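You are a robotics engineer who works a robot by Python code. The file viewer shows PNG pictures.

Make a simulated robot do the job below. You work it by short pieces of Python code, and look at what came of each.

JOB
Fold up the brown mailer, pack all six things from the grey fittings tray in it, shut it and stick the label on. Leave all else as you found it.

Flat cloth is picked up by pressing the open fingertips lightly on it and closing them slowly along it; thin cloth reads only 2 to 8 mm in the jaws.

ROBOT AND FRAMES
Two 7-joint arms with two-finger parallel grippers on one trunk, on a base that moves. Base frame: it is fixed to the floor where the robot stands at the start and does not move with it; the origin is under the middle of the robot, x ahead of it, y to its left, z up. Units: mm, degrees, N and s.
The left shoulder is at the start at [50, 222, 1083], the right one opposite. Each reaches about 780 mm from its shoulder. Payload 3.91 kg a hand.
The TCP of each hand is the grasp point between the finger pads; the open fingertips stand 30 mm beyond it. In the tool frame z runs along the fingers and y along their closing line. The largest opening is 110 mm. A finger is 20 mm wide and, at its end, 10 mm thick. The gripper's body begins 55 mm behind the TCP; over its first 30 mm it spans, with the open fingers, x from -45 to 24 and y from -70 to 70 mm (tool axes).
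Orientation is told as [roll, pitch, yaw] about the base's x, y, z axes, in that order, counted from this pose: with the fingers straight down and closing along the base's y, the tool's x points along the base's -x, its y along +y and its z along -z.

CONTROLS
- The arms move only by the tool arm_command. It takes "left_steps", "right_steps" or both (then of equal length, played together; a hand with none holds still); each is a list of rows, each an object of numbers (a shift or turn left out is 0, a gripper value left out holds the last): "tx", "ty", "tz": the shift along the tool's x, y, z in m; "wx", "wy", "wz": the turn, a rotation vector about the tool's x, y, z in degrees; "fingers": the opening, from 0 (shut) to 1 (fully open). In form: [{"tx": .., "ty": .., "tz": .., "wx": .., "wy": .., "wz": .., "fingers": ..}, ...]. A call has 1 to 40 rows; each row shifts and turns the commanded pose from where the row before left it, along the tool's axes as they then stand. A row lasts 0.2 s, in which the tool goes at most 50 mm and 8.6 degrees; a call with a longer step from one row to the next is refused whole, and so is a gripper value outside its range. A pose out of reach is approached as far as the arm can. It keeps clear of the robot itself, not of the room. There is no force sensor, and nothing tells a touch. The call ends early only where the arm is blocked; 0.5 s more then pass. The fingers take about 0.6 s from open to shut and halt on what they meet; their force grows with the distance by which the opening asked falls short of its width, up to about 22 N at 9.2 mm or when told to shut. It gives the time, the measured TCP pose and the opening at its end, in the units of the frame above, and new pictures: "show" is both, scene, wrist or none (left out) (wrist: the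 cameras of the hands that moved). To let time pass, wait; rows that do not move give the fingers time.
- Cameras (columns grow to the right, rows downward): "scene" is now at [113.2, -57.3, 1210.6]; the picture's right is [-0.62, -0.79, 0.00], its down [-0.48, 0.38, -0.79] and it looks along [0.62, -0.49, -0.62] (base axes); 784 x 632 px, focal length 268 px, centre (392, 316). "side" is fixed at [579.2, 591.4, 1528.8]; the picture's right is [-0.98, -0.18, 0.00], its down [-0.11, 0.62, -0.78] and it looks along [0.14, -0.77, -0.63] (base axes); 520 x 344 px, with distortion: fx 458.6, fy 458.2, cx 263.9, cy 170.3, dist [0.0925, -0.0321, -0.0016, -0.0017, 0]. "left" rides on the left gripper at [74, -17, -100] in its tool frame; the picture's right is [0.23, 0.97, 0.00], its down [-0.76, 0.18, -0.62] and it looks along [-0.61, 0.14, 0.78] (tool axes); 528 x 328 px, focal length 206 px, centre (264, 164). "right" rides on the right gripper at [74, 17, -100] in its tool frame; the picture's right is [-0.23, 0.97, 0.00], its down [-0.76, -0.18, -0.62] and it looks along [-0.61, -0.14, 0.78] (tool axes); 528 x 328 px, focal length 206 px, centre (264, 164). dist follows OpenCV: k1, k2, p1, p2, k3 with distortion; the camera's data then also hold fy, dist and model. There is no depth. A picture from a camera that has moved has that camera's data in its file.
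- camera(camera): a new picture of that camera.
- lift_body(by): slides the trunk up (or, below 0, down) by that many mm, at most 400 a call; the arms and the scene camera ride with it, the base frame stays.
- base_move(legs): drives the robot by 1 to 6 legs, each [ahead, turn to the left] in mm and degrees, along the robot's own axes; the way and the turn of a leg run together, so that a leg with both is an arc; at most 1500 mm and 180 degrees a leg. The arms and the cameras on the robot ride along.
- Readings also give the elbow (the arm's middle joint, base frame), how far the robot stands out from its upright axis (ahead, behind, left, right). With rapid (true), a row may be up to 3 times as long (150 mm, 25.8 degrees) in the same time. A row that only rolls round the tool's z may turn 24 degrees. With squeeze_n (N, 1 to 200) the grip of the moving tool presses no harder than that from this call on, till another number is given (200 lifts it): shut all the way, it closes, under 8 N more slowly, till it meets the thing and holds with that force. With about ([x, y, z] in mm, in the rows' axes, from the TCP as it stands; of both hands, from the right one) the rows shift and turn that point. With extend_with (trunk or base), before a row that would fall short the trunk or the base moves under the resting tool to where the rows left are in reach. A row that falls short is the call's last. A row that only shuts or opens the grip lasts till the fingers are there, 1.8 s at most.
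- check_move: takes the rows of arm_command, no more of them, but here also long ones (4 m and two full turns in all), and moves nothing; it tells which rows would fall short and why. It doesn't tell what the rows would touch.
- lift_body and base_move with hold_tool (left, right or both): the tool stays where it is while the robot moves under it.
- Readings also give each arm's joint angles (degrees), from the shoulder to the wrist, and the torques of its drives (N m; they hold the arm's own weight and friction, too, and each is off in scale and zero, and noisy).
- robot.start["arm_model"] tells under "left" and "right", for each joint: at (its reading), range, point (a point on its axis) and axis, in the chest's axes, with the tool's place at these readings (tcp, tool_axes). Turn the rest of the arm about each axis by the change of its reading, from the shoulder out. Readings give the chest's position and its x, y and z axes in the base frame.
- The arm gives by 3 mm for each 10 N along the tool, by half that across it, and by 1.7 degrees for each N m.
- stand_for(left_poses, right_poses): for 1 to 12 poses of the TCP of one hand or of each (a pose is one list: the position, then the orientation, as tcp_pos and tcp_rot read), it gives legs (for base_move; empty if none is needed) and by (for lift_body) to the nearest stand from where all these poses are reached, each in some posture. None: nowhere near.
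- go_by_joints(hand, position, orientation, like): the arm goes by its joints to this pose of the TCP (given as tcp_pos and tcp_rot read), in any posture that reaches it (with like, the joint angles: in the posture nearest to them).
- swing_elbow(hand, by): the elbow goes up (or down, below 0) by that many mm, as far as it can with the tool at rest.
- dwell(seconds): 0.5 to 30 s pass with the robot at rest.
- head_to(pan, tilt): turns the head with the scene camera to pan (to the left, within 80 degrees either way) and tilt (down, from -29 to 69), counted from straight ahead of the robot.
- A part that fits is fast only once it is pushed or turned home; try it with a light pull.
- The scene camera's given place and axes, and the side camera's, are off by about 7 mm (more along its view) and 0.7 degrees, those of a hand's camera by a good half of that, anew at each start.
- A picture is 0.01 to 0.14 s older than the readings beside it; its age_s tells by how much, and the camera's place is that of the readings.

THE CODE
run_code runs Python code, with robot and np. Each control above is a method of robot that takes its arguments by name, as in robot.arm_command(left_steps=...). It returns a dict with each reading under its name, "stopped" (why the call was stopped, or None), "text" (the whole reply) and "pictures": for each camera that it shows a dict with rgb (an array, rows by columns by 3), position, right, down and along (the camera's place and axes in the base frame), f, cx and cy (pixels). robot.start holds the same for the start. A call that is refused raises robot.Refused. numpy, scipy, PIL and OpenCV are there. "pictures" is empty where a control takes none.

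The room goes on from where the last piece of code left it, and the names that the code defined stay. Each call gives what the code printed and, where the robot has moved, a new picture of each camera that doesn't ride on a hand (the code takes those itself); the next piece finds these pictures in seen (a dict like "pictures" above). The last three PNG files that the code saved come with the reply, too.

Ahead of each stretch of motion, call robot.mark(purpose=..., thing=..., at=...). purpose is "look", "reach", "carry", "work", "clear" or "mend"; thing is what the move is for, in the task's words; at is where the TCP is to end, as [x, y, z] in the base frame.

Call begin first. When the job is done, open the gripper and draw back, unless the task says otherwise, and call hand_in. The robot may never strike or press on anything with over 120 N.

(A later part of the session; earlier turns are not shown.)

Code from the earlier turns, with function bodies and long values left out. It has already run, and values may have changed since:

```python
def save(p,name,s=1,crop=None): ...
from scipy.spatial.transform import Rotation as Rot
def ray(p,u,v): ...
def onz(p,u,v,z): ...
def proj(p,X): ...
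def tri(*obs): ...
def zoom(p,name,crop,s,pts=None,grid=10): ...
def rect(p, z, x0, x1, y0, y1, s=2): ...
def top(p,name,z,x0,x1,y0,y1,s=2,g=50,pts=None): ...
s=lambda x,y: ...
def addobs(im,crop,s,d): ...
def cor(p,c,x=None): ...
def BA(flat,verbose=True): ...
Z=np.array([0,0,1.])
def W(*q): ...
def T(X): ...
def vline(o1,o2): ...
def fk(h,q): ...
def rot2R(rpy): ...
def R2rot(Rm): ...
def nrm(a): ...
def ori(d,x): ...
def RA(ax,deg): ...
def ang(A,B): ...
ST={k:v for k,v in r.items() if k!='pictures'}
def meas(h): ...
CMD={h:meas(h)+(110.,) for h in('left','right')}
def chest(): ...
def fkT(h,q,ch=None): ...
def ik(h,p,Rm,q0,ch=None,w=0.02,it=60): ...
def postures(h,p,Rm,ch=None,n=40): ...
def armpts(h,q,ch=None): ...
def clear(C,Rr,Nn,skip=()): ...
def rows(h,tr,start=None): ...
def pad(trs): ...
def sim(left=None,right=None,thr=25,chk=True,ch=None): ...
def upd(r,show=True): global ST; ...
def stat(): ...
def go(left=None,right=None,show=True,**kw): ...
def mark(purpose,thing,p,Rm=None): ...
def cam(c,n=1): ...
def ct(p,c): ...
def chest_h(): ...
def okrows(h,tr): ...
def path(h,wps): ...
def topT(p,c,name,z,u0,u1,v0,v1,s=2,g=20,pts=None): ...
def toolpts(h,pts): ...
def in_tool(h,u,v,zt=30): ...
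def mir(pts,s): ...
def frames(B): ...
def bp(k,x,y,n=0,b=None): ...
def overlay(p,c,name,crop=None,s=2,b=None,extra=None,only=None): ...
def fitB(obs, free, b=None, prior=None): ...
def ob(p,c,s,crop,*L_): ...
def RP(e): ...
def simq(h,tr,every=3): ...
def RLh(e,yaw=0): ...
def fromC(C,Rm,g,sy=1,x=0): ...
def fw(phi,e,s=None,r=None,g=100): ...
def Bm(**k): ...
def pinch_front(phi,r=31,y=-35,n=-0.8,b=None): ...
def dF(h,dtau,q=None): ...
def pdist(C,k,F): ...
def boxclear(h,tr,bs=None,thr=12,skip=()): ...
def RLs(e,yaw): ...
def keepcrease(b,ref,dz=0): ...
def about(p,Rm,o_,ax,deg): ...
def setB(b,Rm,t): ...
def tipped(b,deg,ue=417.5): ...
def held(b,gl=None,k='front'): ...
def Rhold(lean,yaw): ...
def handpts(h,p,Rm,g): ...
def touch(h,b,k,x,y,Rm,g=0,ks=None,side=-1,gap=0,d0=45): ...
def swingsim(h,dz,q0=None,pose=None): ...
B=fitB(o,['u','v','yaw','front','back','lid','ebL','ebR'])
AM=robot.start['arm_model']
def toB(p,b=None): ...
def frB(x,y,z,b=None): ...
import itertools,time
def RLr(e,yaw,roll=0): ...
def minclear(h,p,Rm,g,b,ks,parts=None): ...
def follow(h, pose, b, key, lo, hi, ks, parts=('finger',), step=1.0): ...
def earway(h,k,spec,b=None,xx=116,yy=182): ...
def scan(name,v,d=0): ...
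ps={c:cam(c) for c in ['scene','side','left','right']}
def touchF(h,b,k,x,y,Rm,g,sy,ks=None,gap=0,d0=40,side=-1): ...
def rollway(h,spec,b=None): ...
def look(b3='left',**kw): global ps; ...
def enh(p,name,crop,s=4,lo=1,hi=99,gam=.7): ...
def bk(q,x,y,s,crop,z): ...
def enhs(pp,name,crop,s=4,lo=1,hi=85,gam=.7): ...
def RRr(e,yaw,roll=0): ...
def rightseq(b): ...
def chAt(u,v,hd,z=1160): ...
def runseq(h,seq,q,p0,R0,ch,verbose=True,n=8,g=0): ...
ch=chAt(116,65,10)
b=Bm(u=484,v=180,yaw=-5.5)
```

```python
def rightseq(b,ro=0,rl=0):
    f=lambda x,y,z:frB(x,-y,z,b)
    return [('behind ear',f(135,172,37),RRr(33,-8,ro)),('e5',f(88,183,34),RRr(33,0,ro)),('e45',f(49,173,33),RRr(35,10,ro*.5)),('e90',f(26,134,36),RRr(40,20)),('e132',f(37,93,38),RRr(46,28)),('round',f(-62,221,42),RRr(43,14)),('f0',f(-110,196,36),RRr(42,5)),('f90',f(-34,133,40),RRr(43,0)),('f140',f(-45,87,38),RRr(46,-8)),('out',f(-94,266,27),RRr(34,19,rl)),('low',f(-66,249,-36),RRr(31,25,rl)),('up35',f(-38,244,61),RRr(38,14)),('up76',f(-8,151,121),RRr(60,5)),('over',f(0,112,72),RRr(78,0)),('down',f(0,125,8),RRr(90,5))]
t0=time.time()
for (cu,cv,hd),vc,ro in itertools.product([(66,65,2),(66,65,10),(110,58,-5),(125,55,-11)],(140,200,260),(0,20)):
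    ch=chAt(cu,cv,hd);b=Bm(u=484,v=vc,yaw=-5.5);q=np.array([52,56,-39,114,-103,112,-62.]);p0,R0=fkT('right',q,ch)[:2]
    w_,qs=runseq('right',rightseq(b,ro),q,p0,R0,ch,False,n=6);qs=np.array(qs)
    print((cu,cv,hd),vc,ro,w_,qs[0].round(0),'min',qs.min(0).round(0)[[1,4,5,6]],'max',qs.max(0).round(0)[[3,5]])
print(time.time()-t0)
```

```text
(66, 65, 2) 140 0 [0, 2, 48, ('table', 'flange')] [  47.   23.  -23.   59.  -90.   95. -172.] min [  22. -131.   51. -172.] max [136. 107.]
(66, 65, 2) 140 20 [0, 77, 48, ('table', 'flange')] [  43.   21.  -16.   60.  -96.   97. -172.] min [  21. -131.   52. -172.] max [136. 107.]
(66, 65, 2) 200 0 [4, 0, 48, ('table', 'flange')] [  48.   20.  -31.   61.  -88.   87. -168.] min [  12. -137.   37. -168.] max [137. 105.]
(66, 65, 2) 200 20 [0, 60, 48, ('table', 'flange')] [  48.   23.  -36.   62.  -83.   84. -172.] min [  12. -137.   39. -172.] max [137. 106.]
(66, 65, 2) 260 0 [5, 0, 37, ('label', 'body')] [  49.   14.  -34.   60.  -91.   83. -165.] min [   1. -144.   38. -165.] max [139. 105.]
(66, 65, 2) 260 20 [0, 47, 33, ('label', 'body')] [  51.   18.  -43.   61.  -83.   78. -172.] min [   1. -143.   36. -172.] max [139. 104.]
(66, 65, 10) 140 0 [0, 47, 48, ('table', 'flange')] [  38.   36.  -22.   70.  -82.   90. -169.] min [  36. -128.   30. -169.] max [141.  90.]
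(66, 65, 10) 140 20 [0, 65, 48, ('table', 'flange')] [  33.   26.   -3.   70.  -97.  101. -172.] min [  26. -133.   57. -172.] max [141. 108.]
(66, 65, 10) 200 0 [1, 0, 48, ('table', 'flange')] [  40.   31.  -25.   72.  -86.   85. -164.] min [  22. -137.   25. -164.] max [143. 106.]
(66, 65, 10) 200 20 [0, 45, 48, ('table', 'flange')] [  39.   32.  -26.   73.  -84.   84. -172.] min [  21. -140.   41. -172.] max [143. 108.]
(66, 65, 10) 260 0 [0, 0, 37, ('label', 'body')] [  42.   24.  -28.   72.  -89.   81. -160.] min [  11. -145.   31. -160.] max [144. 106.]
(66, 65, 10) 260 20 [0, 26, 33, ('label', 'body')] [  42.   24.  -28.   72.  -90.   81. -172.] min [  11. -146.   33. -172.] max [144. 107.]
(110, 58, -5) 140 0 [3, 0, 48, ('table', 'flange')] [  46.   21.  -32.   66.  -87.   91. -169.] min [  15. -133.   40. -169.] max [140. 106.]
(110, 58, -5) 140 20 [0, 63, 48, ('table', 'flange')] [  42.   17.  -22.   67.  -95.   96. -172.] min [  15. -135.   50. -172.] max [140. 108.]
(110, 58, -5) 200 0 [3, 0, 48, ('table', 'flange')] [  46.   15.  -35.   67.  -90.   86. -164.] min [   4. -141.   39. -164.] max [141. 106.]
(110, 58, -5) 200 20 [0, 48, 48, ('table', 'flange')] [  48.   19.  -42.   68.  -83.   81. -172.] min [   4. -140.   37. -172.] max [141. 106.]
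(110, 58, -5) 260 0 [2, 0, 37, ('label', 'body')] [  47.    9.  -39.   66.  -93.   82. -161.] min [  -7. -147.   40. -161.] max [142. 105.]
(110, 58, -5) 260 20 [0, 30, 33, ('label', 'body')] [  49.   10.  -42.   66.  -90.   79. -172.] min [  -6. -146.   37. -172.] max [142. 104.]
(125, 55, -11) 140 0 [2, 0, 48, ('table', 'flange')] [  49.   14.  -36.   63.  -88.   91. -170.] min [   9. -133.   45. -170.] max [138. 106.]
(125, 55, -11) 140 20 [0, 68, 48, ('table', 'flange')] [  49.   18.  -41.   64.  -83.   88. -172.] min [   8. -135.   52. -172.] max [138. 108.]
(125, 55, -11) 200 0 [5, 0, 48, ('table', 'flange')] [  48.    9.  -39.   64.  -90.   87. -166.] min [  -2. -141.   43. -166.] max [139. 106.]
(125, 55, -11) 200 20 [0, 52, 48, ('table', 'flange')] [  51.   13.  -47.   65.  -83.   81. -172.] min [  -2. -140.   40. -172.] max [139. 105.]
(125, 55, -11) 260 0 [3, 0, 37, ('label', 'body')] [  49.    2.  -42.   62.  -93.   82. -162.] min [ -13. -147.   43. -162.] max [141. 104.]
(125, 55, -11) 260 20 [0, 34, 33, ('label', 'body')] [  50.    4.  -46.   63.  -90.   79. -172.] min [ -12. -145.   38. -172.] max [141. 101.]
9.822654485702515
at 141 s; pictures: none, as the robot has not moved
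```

```python
for (cu,cv,hd),vc,ro in itertools.product([(66,65,-11),(66,65,-3)],(150,200,240),(-15,-28)):
    ch=chAt(cu,cv,hd);b=Bm(u=484,v=vc,yaw=-5.5);q=np.array([52,56,-39,114,-103,112,-62.]);p0,R0=fkT('right',q,ch)[:2]
    w_,qs=runseq('right',rightseq(b,ro),q,p0,R0,ch,False,n=6);qs=np.array(qs)
    print((cu,cv,hd),vc,ro,w_,qs[0].round(0),'min',qs.min(0).round(0)[[1,4,5,6]],'max',qs.max(0).round(0)[[3,5]])
ch=chest();b=Bm(u=484,v=200,yaw=-5.5);q=np.array([52,56,-39,114,-103,112,-62.]);p0,R0=fkT('right',q,ch)[:2]
runseq('right',rightseq(b,-20),q,p0,R0,ch,True,n=6)
ql=np.array(ST['left_joint angles']);pl_,Rl=fkT('left',ql,ch)[:2]
print(runseq('left',[('mid',frB(0,126,11,Bm(u=484,v=0,yaw=0)),RLr(90,0)),('hold',frB(0,126,11,b),RLr(90,-5.5))],ql,pl_,Rl,ch,True))
```

```text
(66, 65, -11) 150 -15 [2, 0, 48, ('table', 'flange')] [  63.    3.  -36.   29.  -90.   93. -170.] min [   3. -129.   53. -170.] max [127. 104.]
(66, 65, -11) 150 -28 [11, 0, 48, ('table', 'flange')] [  63.    3.  -35.   29.  -91.   93. -157.] min [   3. -129.   53. -157.] max [127. 104.]
(66, 65, -11) 200 -15 [6, 0, 48, ('table', 'flange')] [  62.   -1.  -37.   31.  -91.   89. -166.] min [  -4. -134.   50. -166.] max [129. 102.]
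(66, 65, -11) 200 -28 [13, 0, 48, ('table', 'flange')] [  62.   -1.  -37.   31.  -92.   89. -153.] min [  -4. -134.   49. -153.] max [129. 102.]
(66, 65, -11) 240 -15 [7, 0, 46, ('label', 'body')] [  62.   -5.  -38.   30.  -92.   86. -165.] min [ -11. -138.   48. -165.] max [130. 101.]
(66, 65, -11) 240 -28 [12, 0, 40, ('label', 'body')] [  62.   -5.  -38.   30.  -93.   86. -152.] min [ -11. -138.   47. -152.] max [130. 100.]
(66, 65, -3) 150 -15 [10, 0, 48, ('table', 'flange')] [  53.   17.  -31.   50.  -89.   92. -161.] min [  15. -130.   45. -161.] max [133. 105.]
(66, 65, -3) 150 -28 [10, 0, 48, ('table', 'flange')] [  53.   17.  -31.   50.  -89.   93. -148.] min [  15. -130.   45. -151.] max [133. 105.]
(66, 65, -3) 200 -15 [10, 0, 48, ('table', 'flange')] [  53.   12.  -33.   52.  -90.   88. -157.] min [   6. -136.   43. -157.] max [134. 104.]
(66, 65, -3) 200 -28 [10, 0, 48, ('table', 'flange')] [  53.   12.  -33.   52.  -91.   89. -144.] min [   6. -136.   42. -144.] max [134. 104.]
(66, 65, -3) 240 -15 [8, 0, 46, ('label', 'body')] [  53.    8.  -35.   51.  -92.   85. -155.] min [  -1. -140.   42. -155.] max [136. 103.]
(66, 65, -3) 240 -28 [8, 0, 40, ('label', 'body')] [  53.    8.  -34.   51.  -92.   86. -142.] min [  -1. -140.   41. -142.] max [136. 103.]
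   behind ear [  63.   -2.  -37.   30.  -91.   89. -162.] 0.0 elb [ 342. -194. 1039.] ('label', 'body') 70
   e5 [  45.   11.  -36.   68.  -94.   82. -141.] 0.0 elb [ 278. -249.  964.] ('table', 'flange') 78
   e45 [  35.   17.  -37.   91. -102.   74. -132.] 0.0 elb [ 232. -270.  934.] ('table', 'flange') 82
   e90 [  33.   15.  -44.  103. -120.   70. -119.] 0.0 elb [ 227. -259.  926.] ('table', 'flange') 96
   e132 [  37.    7.  -49.  100. -134.   74. -103.] 0.0 elb [ 255. -219.  932.] ('table', 'flange') 110
   round [  24.   34.  -37.  123. -109.   75. -121.] 0.0 elb [ 155. -339.  936.] ('table', 'flange') 114
   f0 [  22.   33.  -41.  127. -108.   75. -125.] 0.0 elb [ 148. -333.  929.] ('table', 'flange') 117
   f90 [  37.   17.  -47.  104. -107.   80. -131.] 0.0 elb [ 237. -269.  937.] ('table', 'flange') 106
   f140 [  42.    9.  -53.   97. -108.   82. -134.] 0.0 elb [ 268. -230.  947.] ('table', 'flange') 110
   out [   4.   47.  -27.  129. -100.   58. -133.] 0.0 elb [  63. -376.  953.] ('table', 'flange') 107
   low [   1.   39.  -31.  117. -105.   50. -140.] 0.0 elb [  57. -342.  923.] ('table', 'flange') 48
   up35 [  25.   37.  -33.  119.  -99.   72. -128.] 0.0 elb [ 154. -353.  946.] ('table', 'flange') 118
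   up76 [  57.   13.  -51.  103. -107.   96. -111.] 0.0 elb [ 311. -261. 1013.] ('table', 'elbow') 131
   over [  65.   -1.  -64.   87. -114.  101. -114.] 0.0 elb [ 342. -195. 1041.] ('table', 'elbow') 141
   down [  63.   -4.  -73.   81. -121.  102. -109.] 0.0 elb [ 339. -176. 1031.] ('table', 'flange') 125
   mid [  89.   40. -103.  111.   84.  -77.   82.] 0.0 elb [ 427.  401. 1151.] ('table', 'flange') 128
   hold [  91.   75. -107.  114.   84.  -76.   46.] 0.0 elb [ 308.  531. 1157.] ('table', 'flange') 128
([30, 0, 128, ('table', 'flange')], [array([  88.7 ,   40.27, -103.44,  110.65,   83.94,  -77.02,   82.41]), array([  91.41,   74.78, -106.96,  114.46,   83.75,  -75.68,   46.15])])
at 141 s; pictures: none, as the robot has not moved
```

```python
GP=np.array([0,125.8,11.]);print(toB(CMD['left'][0]))
def boxfrom(p,Rm,b=None):
    yaw=np.degrees(np.arctan2(-Rm[1,0],-Rm[0,0]));c=p-RA(Z,yaw)@GP;return {**(b or B),'u':c[0],'v':c[1],'yaw':yaw}
def holdpose(b): return frB(*GP,b),RLr(90,b['yaw'])
BA_=Bm(u=484,v=170,yaw=-5.5)
tl=path('left',[(.6,*holdpose(B),0),(.8,None,None,0),(1.3,*holdpose(Bm(u=487,v=-30,yaw=0)),0),(1.3,*holdpose(BA_),0)])
p0,R0,_=CMD['right'];Rb=RRr(33,-8+5.5,-26)
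pb,_=touch('right',{**BA_,'back':87},'ebR',122,-176,Rb,ks=['ebR','back'],gap=9,d0=60);print(toB(pb,BA_))
tr=path('right',[(.4,p0,R0,0),(.4,p0,R0,22),(.6,p0+[0,0,62],R0,22),(1.1,np.array([440,-275,965.]),RA(Z,-45)@RRr(72,0),8),(1.0,np.array([545,-170,935.]),RRr(48,10,-15),0),(.8,np.array([603,-70,900.]),RRr(36,0,-24),0),(.5,pb,Rb,0)])
tt=pad({'left':tl,'right':tr});bs=[boxfrom(p,Rm) for p,Rm,g in tt['left']]
boxclear('right',tt['right'][6:],bs[6:],thr=25)
sim(tl,tr);simq('right',tr)
```

```text
[  1.45 125.46  10.9 ]
[ 143.53 -149.07   36.83]
right slowed 1.24
right vs box {('front', 'finger'): (9.5, 0), ('ebR', 'finger'): (9.9, 22)}
n 30 near {('left', 'table', 'finger'): (np.float64(13.9), 0), ('right', 'table', 'body'): (np.float64(23.5), 29)} hands (np.float64(22.0), 'cam', 'cam', 0)
left q [  91.   70. -107.  115.   84.  -76.   52.] elbow [ 328.  518. 1157.] max step 42 1.1
right q [  61.    1.  -38.   35.  -90.   85. -151.] elbow [ 334. -209. 1028.] max step 30 8.3
every row is in reach
0 [ 406. -292.  888.] [  41.   56.  -39.  113. -112.  104.  -65.] elb [ 150. -422. 1038.] 0.0
3 [ 406. -292.  888.] [  41.   56.  -39.  113. -112.  104.  -65.] elb [ 150. -422. 1038.] 0.0
6 [ 406. -292.  921.] [  45.   56.  -38.  114. -108.  108.  -63.] elb [ 158. -424. 1048.] 0.0
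9 [ 407. -292.  955.] [  50.   56.  -38.  114. -104.  111.  -65.] elb [ 167. -427. 1061.] 0.0
12 [ 421. -285.  963.] [  47.   57.  -32.  115. -104.  106.  -86.] elb [ 157. -428. 1057.] 0.0
15 [ 443. -273.  965.] [  44.   57.  -29.  112. -100.   98. -107.] elb [ 154. -427. 1050.] 0.0
18 [ 493. -228.  953.] [  46.   46.  -30.   98.  -95.   94. -124.] elb [ 193. -398. 1026.] 0.0
21 [ 547. -168.  934.] [  51.   32.  -34.   78.  -92.   92. -137.] elb [ 249. -349. 1011.] 0.0
24 [ 587. -110.  912.] [  56.   19.  -36.   58.  -90.   90. -145.] elb [ 293. -296. 1013.] 0.0
27 [608. -38. 895.] [  59.    7.  -37.   42.  -90.   87. -150.] elb [ 324. -239. 1022.] 0.0
29 [613.   8. 890.] [  61.    1.  -38.   35.  -90.   85. -151.] elb [ 334. -209. 1028.] 0.0
at 141 s; pictures: scene, side
```

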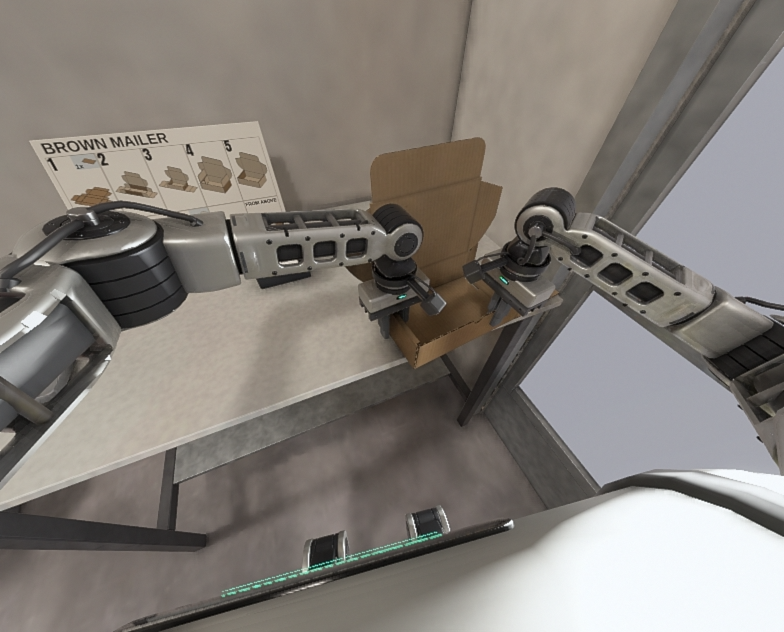

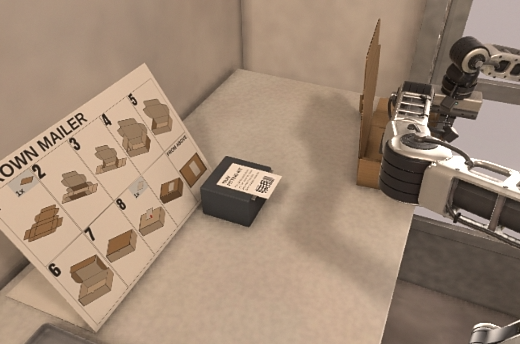

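```python
tl=path('left',[(.6,*holdpose(B),0),(1.2,None,None,0),(1.4,*holdpose(Bm(u=487,v=-30,yaw=0)),0),(1.4,*holdpose(BA_),0)])
tr=path('right',[(.5,p0,R0,0),(.4,p0,R0,22),(.7,p0+[0,0,62],R0,22),(1.5,np.array([440,-275,965.]),RA(Z,-45)@RRr(72,0),8),(1.2,np.array([545,-170,935.]),RRr(48,8,-15),0),(.9,np.array([603,-62,899.]),RRr(36,-4,-24),0)])
tt=pad({'left':tl,'right':tr});bs=[boxfrom(p,Rm) for p,Rm,g in tt['left']]
boxclear('right',tt['right'][6:],bs[6:],thr=25)
mark('carry','brown mailer',tl)
r=go(tl,tr)
B.update(BA_)
r=robot.head_to(pan=20,tilt=50);upd(r,False)
def look(b3='left',sc=None,sd=None,n=1):
    global ps
    ps={c:cam(c,n) for c in ['scene','side','left','right']}
    for c,nm,w_,h_,cr in(('scene','a.png',330,300,sc),('side','b.png',300,280,sd)):
        if cr is None:
            m=proj(ct(ps[c],c),frB(20,0,90))[0];H_,W_=ps[c]['rgb'].shape[:2]
            x0=int(np.clip(m[0]-w_/2,0,W_-w_));y0=int(np.clip(m[1]-h_/2,0,H_-h_));cr=(x0,y0,x0+w_,y0+h_)
        CR[c]=cr;overlay(ps[c],c,nm,cr,4)
    overlay(ps[b3],b3,'c.png',None,2.5);print(CR)
CR={}
look('right')
```

```text
right vs box {('front', 'finger'): (16.7, 0)}
left tip [496.6 294.  865.8] off [ 0.5 -1.2  1.8] rot [-0.1 -0.2 -0.2] g 9.1 q [  89.   70. -104.  116.   83.  -77.   51.] elb [ 326.  520. 1152.] tq [9.61, 0.02, 5.32, 0.45, 0.05, -0.05, -0.02]
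right tip [605.2 -60.7 900.3] off [2.2 1.3 1.3] rot [-0.1  0.2 -0.2] g 0.0 q [  64.   11.  -49.   39.  -78.   88. -154.] elb [ 328. -259. 1044.] tq [14.39, 0.06, 2.92, 3.74, 0.69, -0.12, 0.08]
t 146.7 chest [  66.   65. 1159.]
{'scene': (195, 139, 525, 439), 'side': (199, 64, 499, 344)}
at 148 s; pictures: scene, side, a.png, b.png, c.png
```

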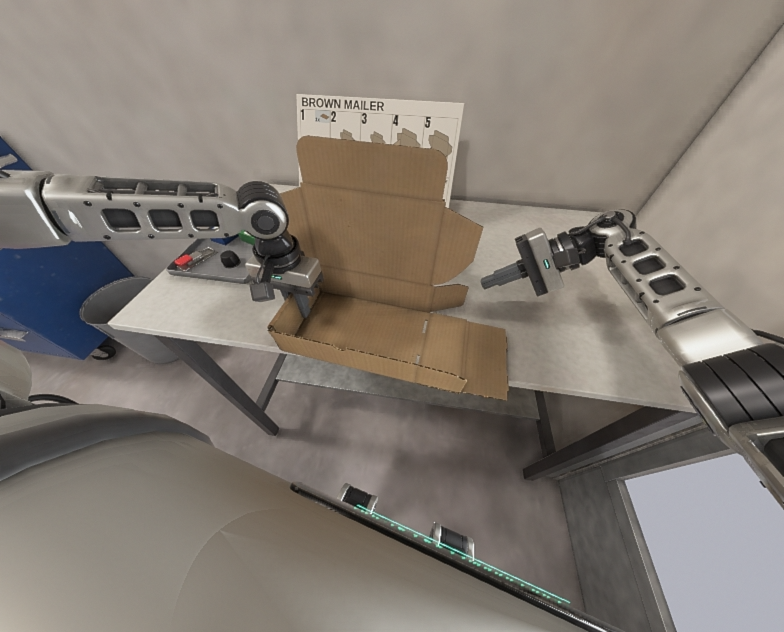

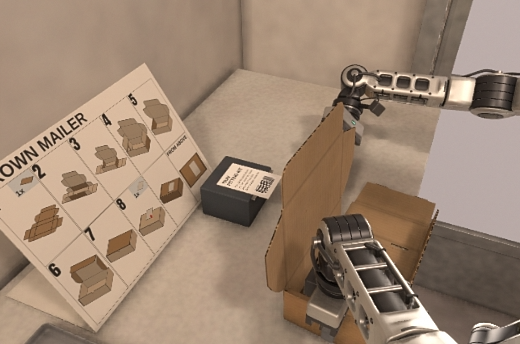

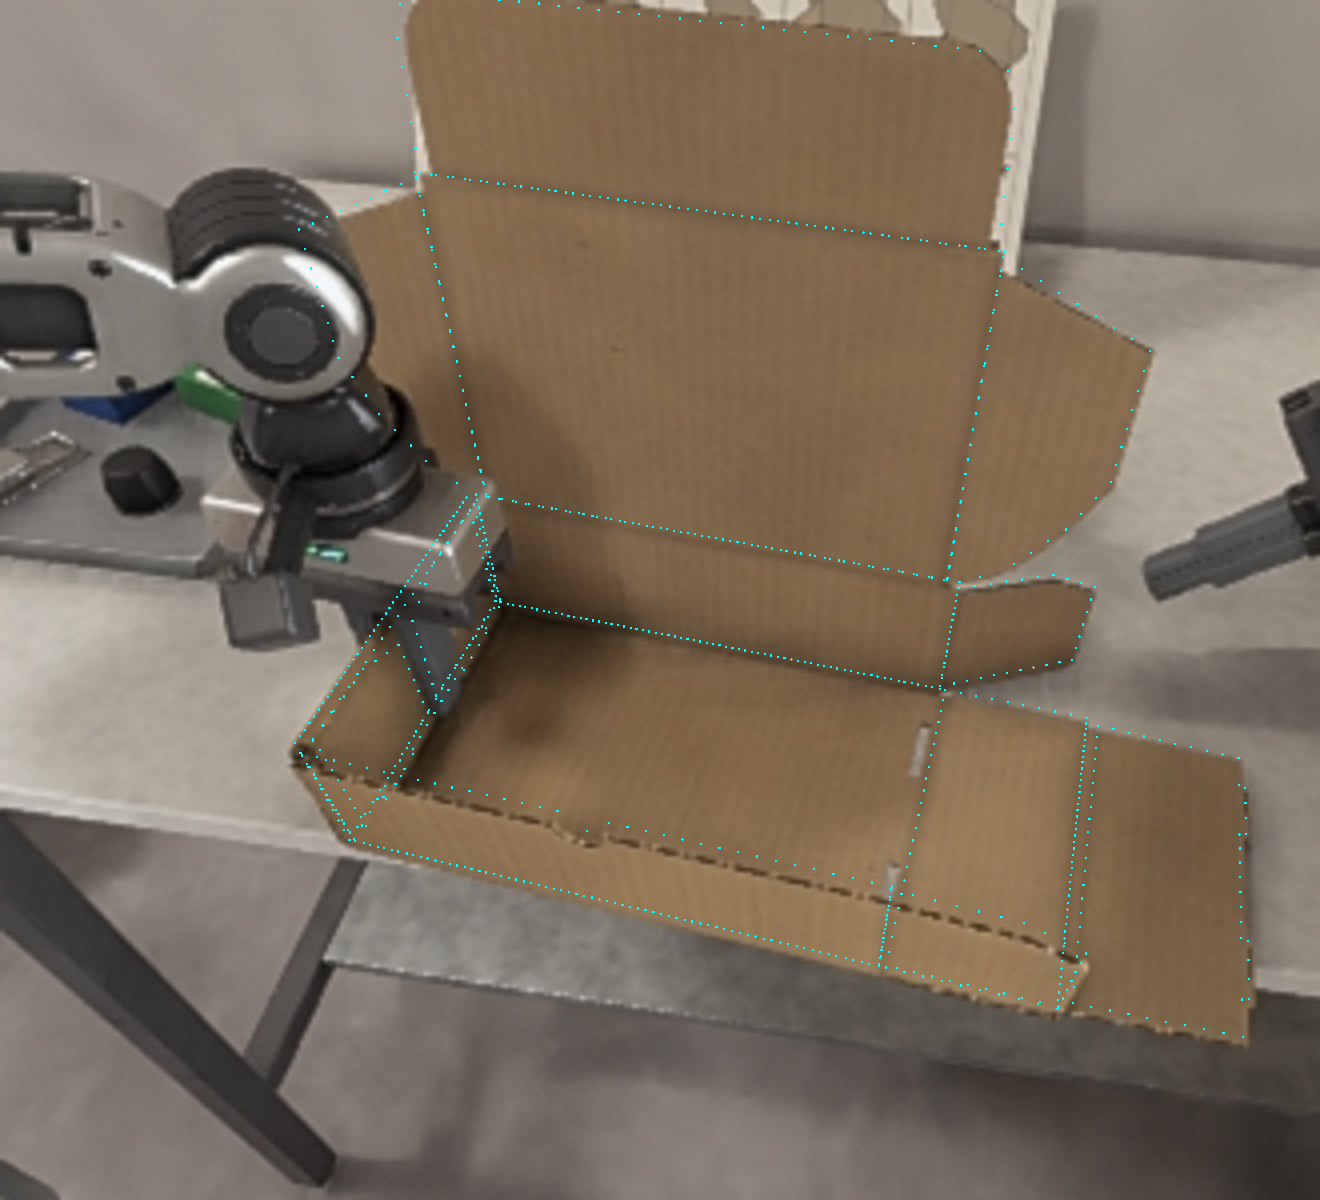

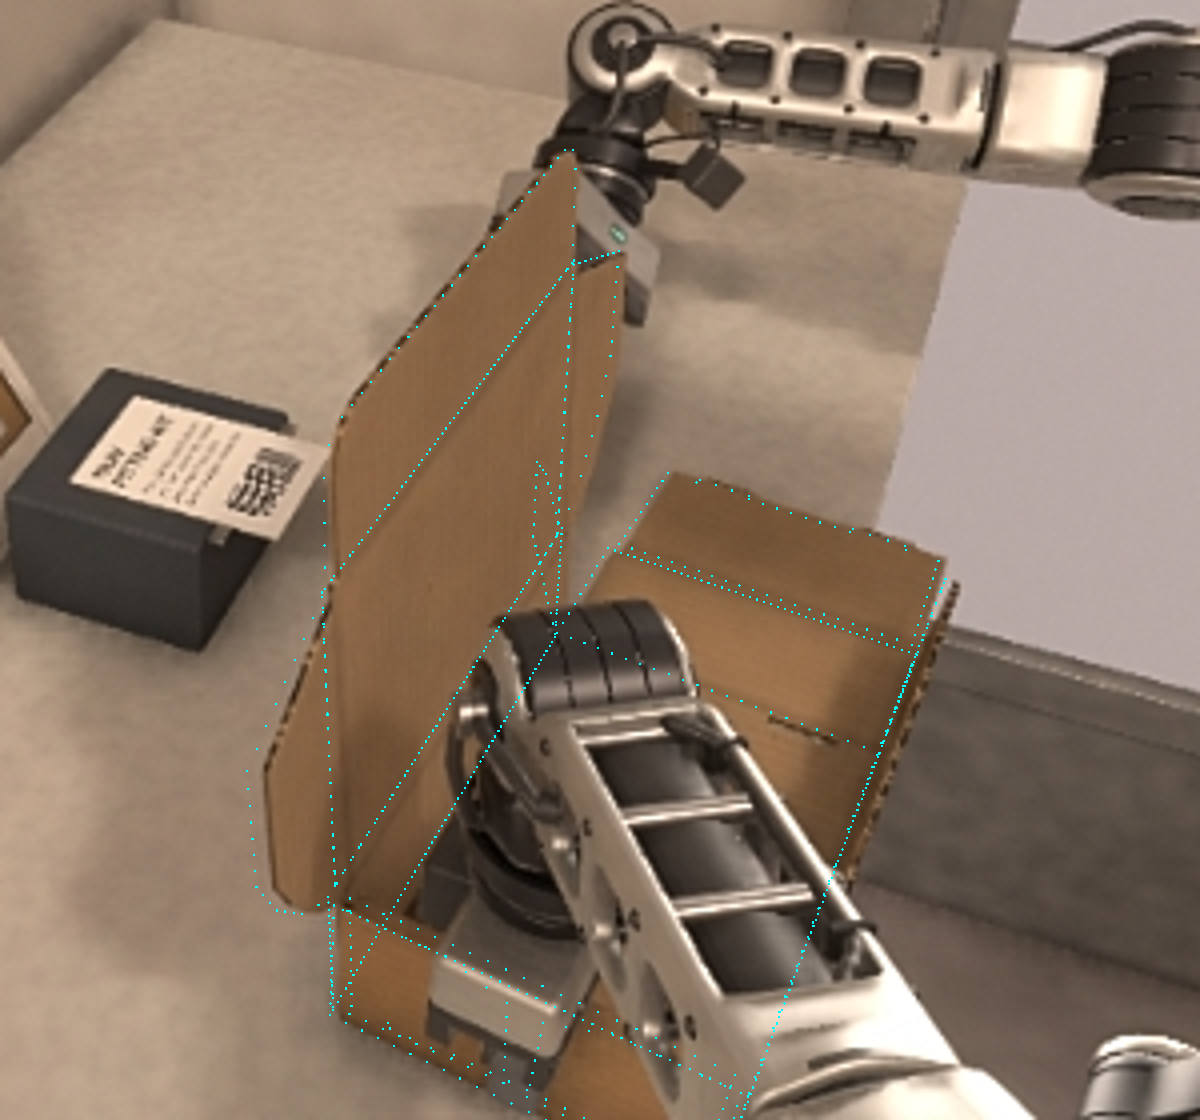

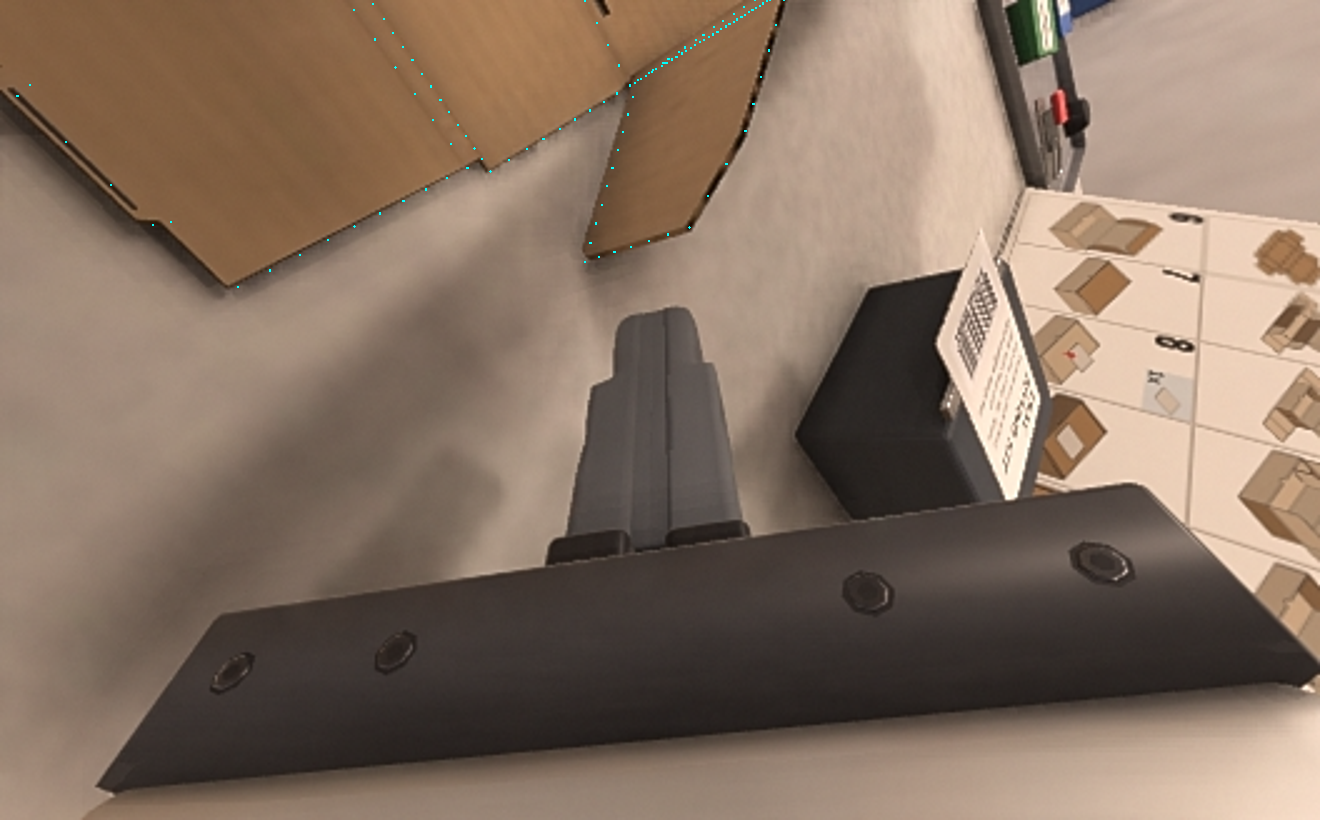

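```python
LAB1=cam('right',3)
B.update(u=483,v=169,yaw=-5.6,front=83.5,back=87,dL=6,dR=0,ebR=-31)
Y=5.6
def RR(e,yaw,roll=0): return RRr(e,yaw+Y,roll)
fR=lambda x,y,z:frB(x,-y,z)
R_=RR(33,-11,-25);pe,_=touch('right',Bm(ebR=-24),'ebR',120,-186,R_,ks=['ebR'],d0=60);print(toB(pe))
w1=[(.6,fR(139,186,38),RR(34,-11,-25),0),(.3,fR(122,179,36),R_,0)]
w1+=earway('right','ebR',[(.45,5,RR(33,-5,-20),{'back':89}),(.6,45,RR(35,6,-10),{'back':89}),(.6,90,RR(40,20,0),{'back':88}),(.5,122,RR(44,30),{'back':87}),(.6,148,RR(46,38),{'back':86})])
w1.append((1.4,w1[-1][1],w1[-1][2],0))
t1=path('right',w1)
a=-31
for i,ps_ in enumerate(t1[:17]):
    b=Bm(back=88);a=follow('right',ps_,b,'ebR',-31,min(a+32,170) if i>2 else -30,['ebR']);b['ebR']=a
    print(i,a,toB(ps_[0]).round(0),minclear('right',*ps_,b,['ebR']),minclear('right',*ps_,b,['dR','lid','back']),minclear('right',*ps_,b,['efR','front','outR','inR']))
sim(None,t1);simq('right',t1)
```

```text
[ 124.73 -173.61   35.81]
5 [  91. -183.   34.] (12, 'ebR')
45 [  50. -173.   35.] (9, 'ebR')
90 [  26. -134.   36.] (8, 'ebR')
122 [  32. -101.   37.] (6, 'ebR')
148 [ 47. -81.  37.] (8, 'ebR')
0 -31.0 [ 141. -210.   44.] (18.2, 'ebR', np.str_('finger')) (82.6, 'dR', np.str_('finger')) (65.8, 'outR', np.str_('finger'))
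1 -31.0 [ 140. -197.   41.] (8.7, 'ebR', np.str_('finger')) (75.9, 'dR', np.str_('finger')) (61.5, 'outR', np.str_('finger'))
2 -31.0 [ 139. -187.   38.] (3.3, 'ebR', np.str_('finger')) (70.7, 'dR', np.str_('finger')) (59.1, 'outR', np.str_('finger'))
3 -28.0 [ 131. -180.   37.] (-0.1, 'ebR', np.str_('finger')) (63.2, 'dR', np.str_('finger')) (51.7, 'outR', np.str_('finger'))
4 -18.0 [ 117. -179.   36.] (-0.8, 'ebR', np.str_('finger')) (54.7, 'dR', np.str_('body')) (41.7, 'outR', np.str_('finger'))
5 -7.0 [ 104. -181.   34.] (-0.9, 'ebR', np.str_('finger')) (45.0, 'dR', np.str_('body')) (33.2, 'outR', np.str_('finger'))
6 6.0 [  90. -183.   34.] (-0.4, 'ebR', np.str_('finger')) (38.8, 'dR', np.str_('body')) (28.2, 'outR', np.str_('finger'))
7 19.0 [  76. -182.   34.] (-0.1, 'ebR', np.str_('finger')) (36.4, 'dR', np.str_('body')) (26.5, 'outR', np.str_('finger'))
8 33.0 [  62. -178.   34.] (-0.0, 'ebR', np.str_('finger')) (35.6, 'dR', np.str_('body')) (26.9, 'inR', np.str_('body'))
9 45.0 [  50. -173.   35.] (-0.3, 'ebR', np.str_('finger')) (34.3, 'dR', np.str_('body')) (27.0, 'inR', np.str_('body'))
10 58.0 [  40. -164.   35.] (-0.3, 'ebR', np.str_('finger')) (26.4, 'dR', np.str_('body')) (28.4, 'outR', np.str_('finger'))
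11 74.0 [  32. -150.   35.] (-0.1, 'ebR', np.str_('finger')) (23.8, 'dR', np.str_('body')) (29.4, 'outR', np.str_('finger'))
12 88.0 [  26. -136.   36.] (-0.6, 'ebR', np.str_('finger')) (29.1, 'dR', np.str_('body')) (30.3, 'outR', np.str_('finger'))
13 101.0 [  27. -122.   36.] (-0.7, 'ebR', np.str_('finger')) (31.5, 'dR', np.str_('body')) (30.8, 'outR', np.str_('finger'))
14 114.0 [  29. -109.   37.] (-1.0, 'ebR', np.str_('finger')) (30.3, 'dR', np.str_('body')) (32.9, 'outR', np.str_('finger'))
15 125.0 [ 33. -99.  37.] (-0.8, 'ebR', np.str_('finger')) (28.0, 'dR', np.str_('body')) (36.9, 'outR', np.str_('finger'))
16 137.0 [ 39. -90.  37.] (-0.3, 'ebR', np.str_('finger')) (23.5, 'dR', np.str_('body')) (37.7, 'efR', np.str_('body'))
n 26 near {('right', 'table', 'body'): (np.float64(20.9), 5)} hands (np.float64(136.4), 'body', 'cam', 18)
right q [  44.   14.  -61.  106. -142.   69.  -76.] elbow [ 267. -256.  954.] max step 18 4.7
every row is in reach
0 [603. -54. 897.] [  64.   11.  -49.   39.  -78.   87. -154.] elb [ 330. -255. 1041.] 0.0
3 [596. -23. 890.] [  62.    9.  -49.   41.  -78.   85. -153.] elb [ 328. -245. 1029.] 0.0
6 [555. -22. 887.] [  51.   20.  -48.   69.  -80.   76. -143.] elb [ 278. -294.  989.] 0.0
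9 [516.  -8. 888.] [  42.   29.  -49.   92.  -90.   63. -131.] elb [ 233. -328.  970.] 0.0
12 [496.  31. 889.] [  42.   29.  -56.  108. -115.   57. -108.] elb [ 230. -325.  965.] 0.0
15 [506.  68. 890.] [  43.   20.  -60.  109. -134.   65.  -85.] elb [ 254. -284.  956.] 0.0
18 [521.  83. 890.] [  44.   14.  -61.  106. -142.   69.  -76.] elb [ 267. -256.  954.] 0.0
21 [521.  83. 890.] [  44.   14.  -61.  106. -142.   69.  -76.] elb [ 267. -256.  954.] 0.0
24 [521.  83. 890.] [  44.   14.  -61.  106. -142.   69.  -76.] elb [ 267. -256.  954.] 0.0
25 [521.  83. 890.] [  44.   14.  -61.  106. -142.   69.  -76.] elb [ 267. -256.  954.] 0.0
at 148 s; pictures: scene, side
```

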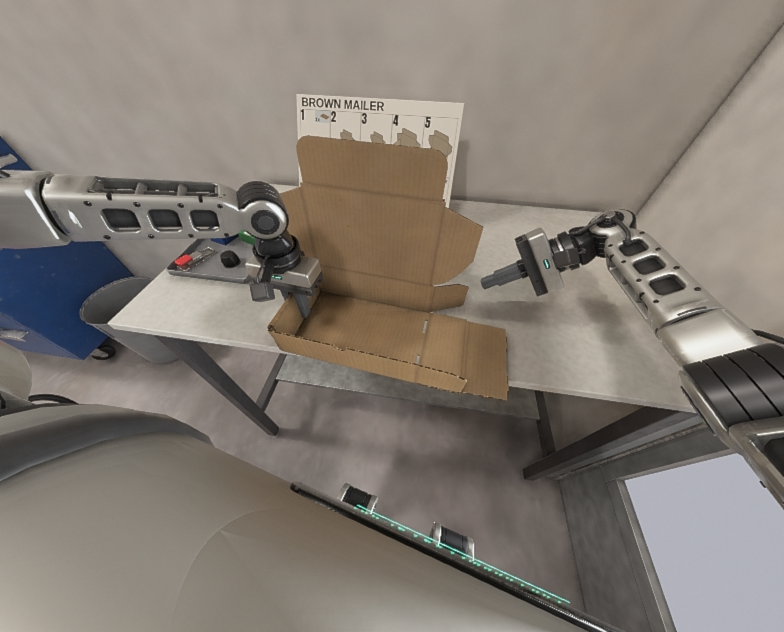

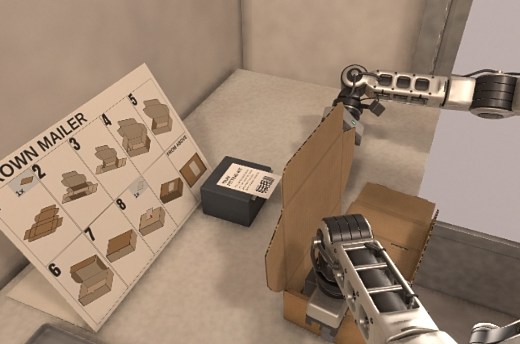

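```python
w1[0]=(.6,fR(143,186,38),RR(34,-11,-25),0);w1[1]=(.35,fR(122,179,36),R_,0)
t1=path('right',w1)
mark('work','right back ear of the brown mailer',t1)
r=go(None,t1)
B.update(ebR=148,back=86)
look('right')
```

```text
left tip [496.4 294.2 865.6] off [ 0.3 -1.1  1.6] rot [-0.  -0.1  0.1] g 9.1 q [  91.   70. -106.  116.   84.  -76.   52.] elb [ 326.  520. 1155.] tq [9.72, -0.46, 5.23, 0.67, 0.12, -0.14, -0.08]
right tip [522.1  84.2 887.9] off [ 0.6  0.8 -1.6] rot [-0.   0.   0.1] g 0.0 q [  43.   13.  -60.  105. -143.   69.  -77.] elb [ 268. -250.  952.] tq [10.35, -1.83, 4.05, 3.92, -0.23, -0.71, 0.02]
t 153.3 chest [  66.   65. 1158.]
{'scene': (195, 139, 525, 439), 'side': (199, 64, 499, 344)}
at 153 s; pictures: scene, side, a.png, b.png, c.png
```

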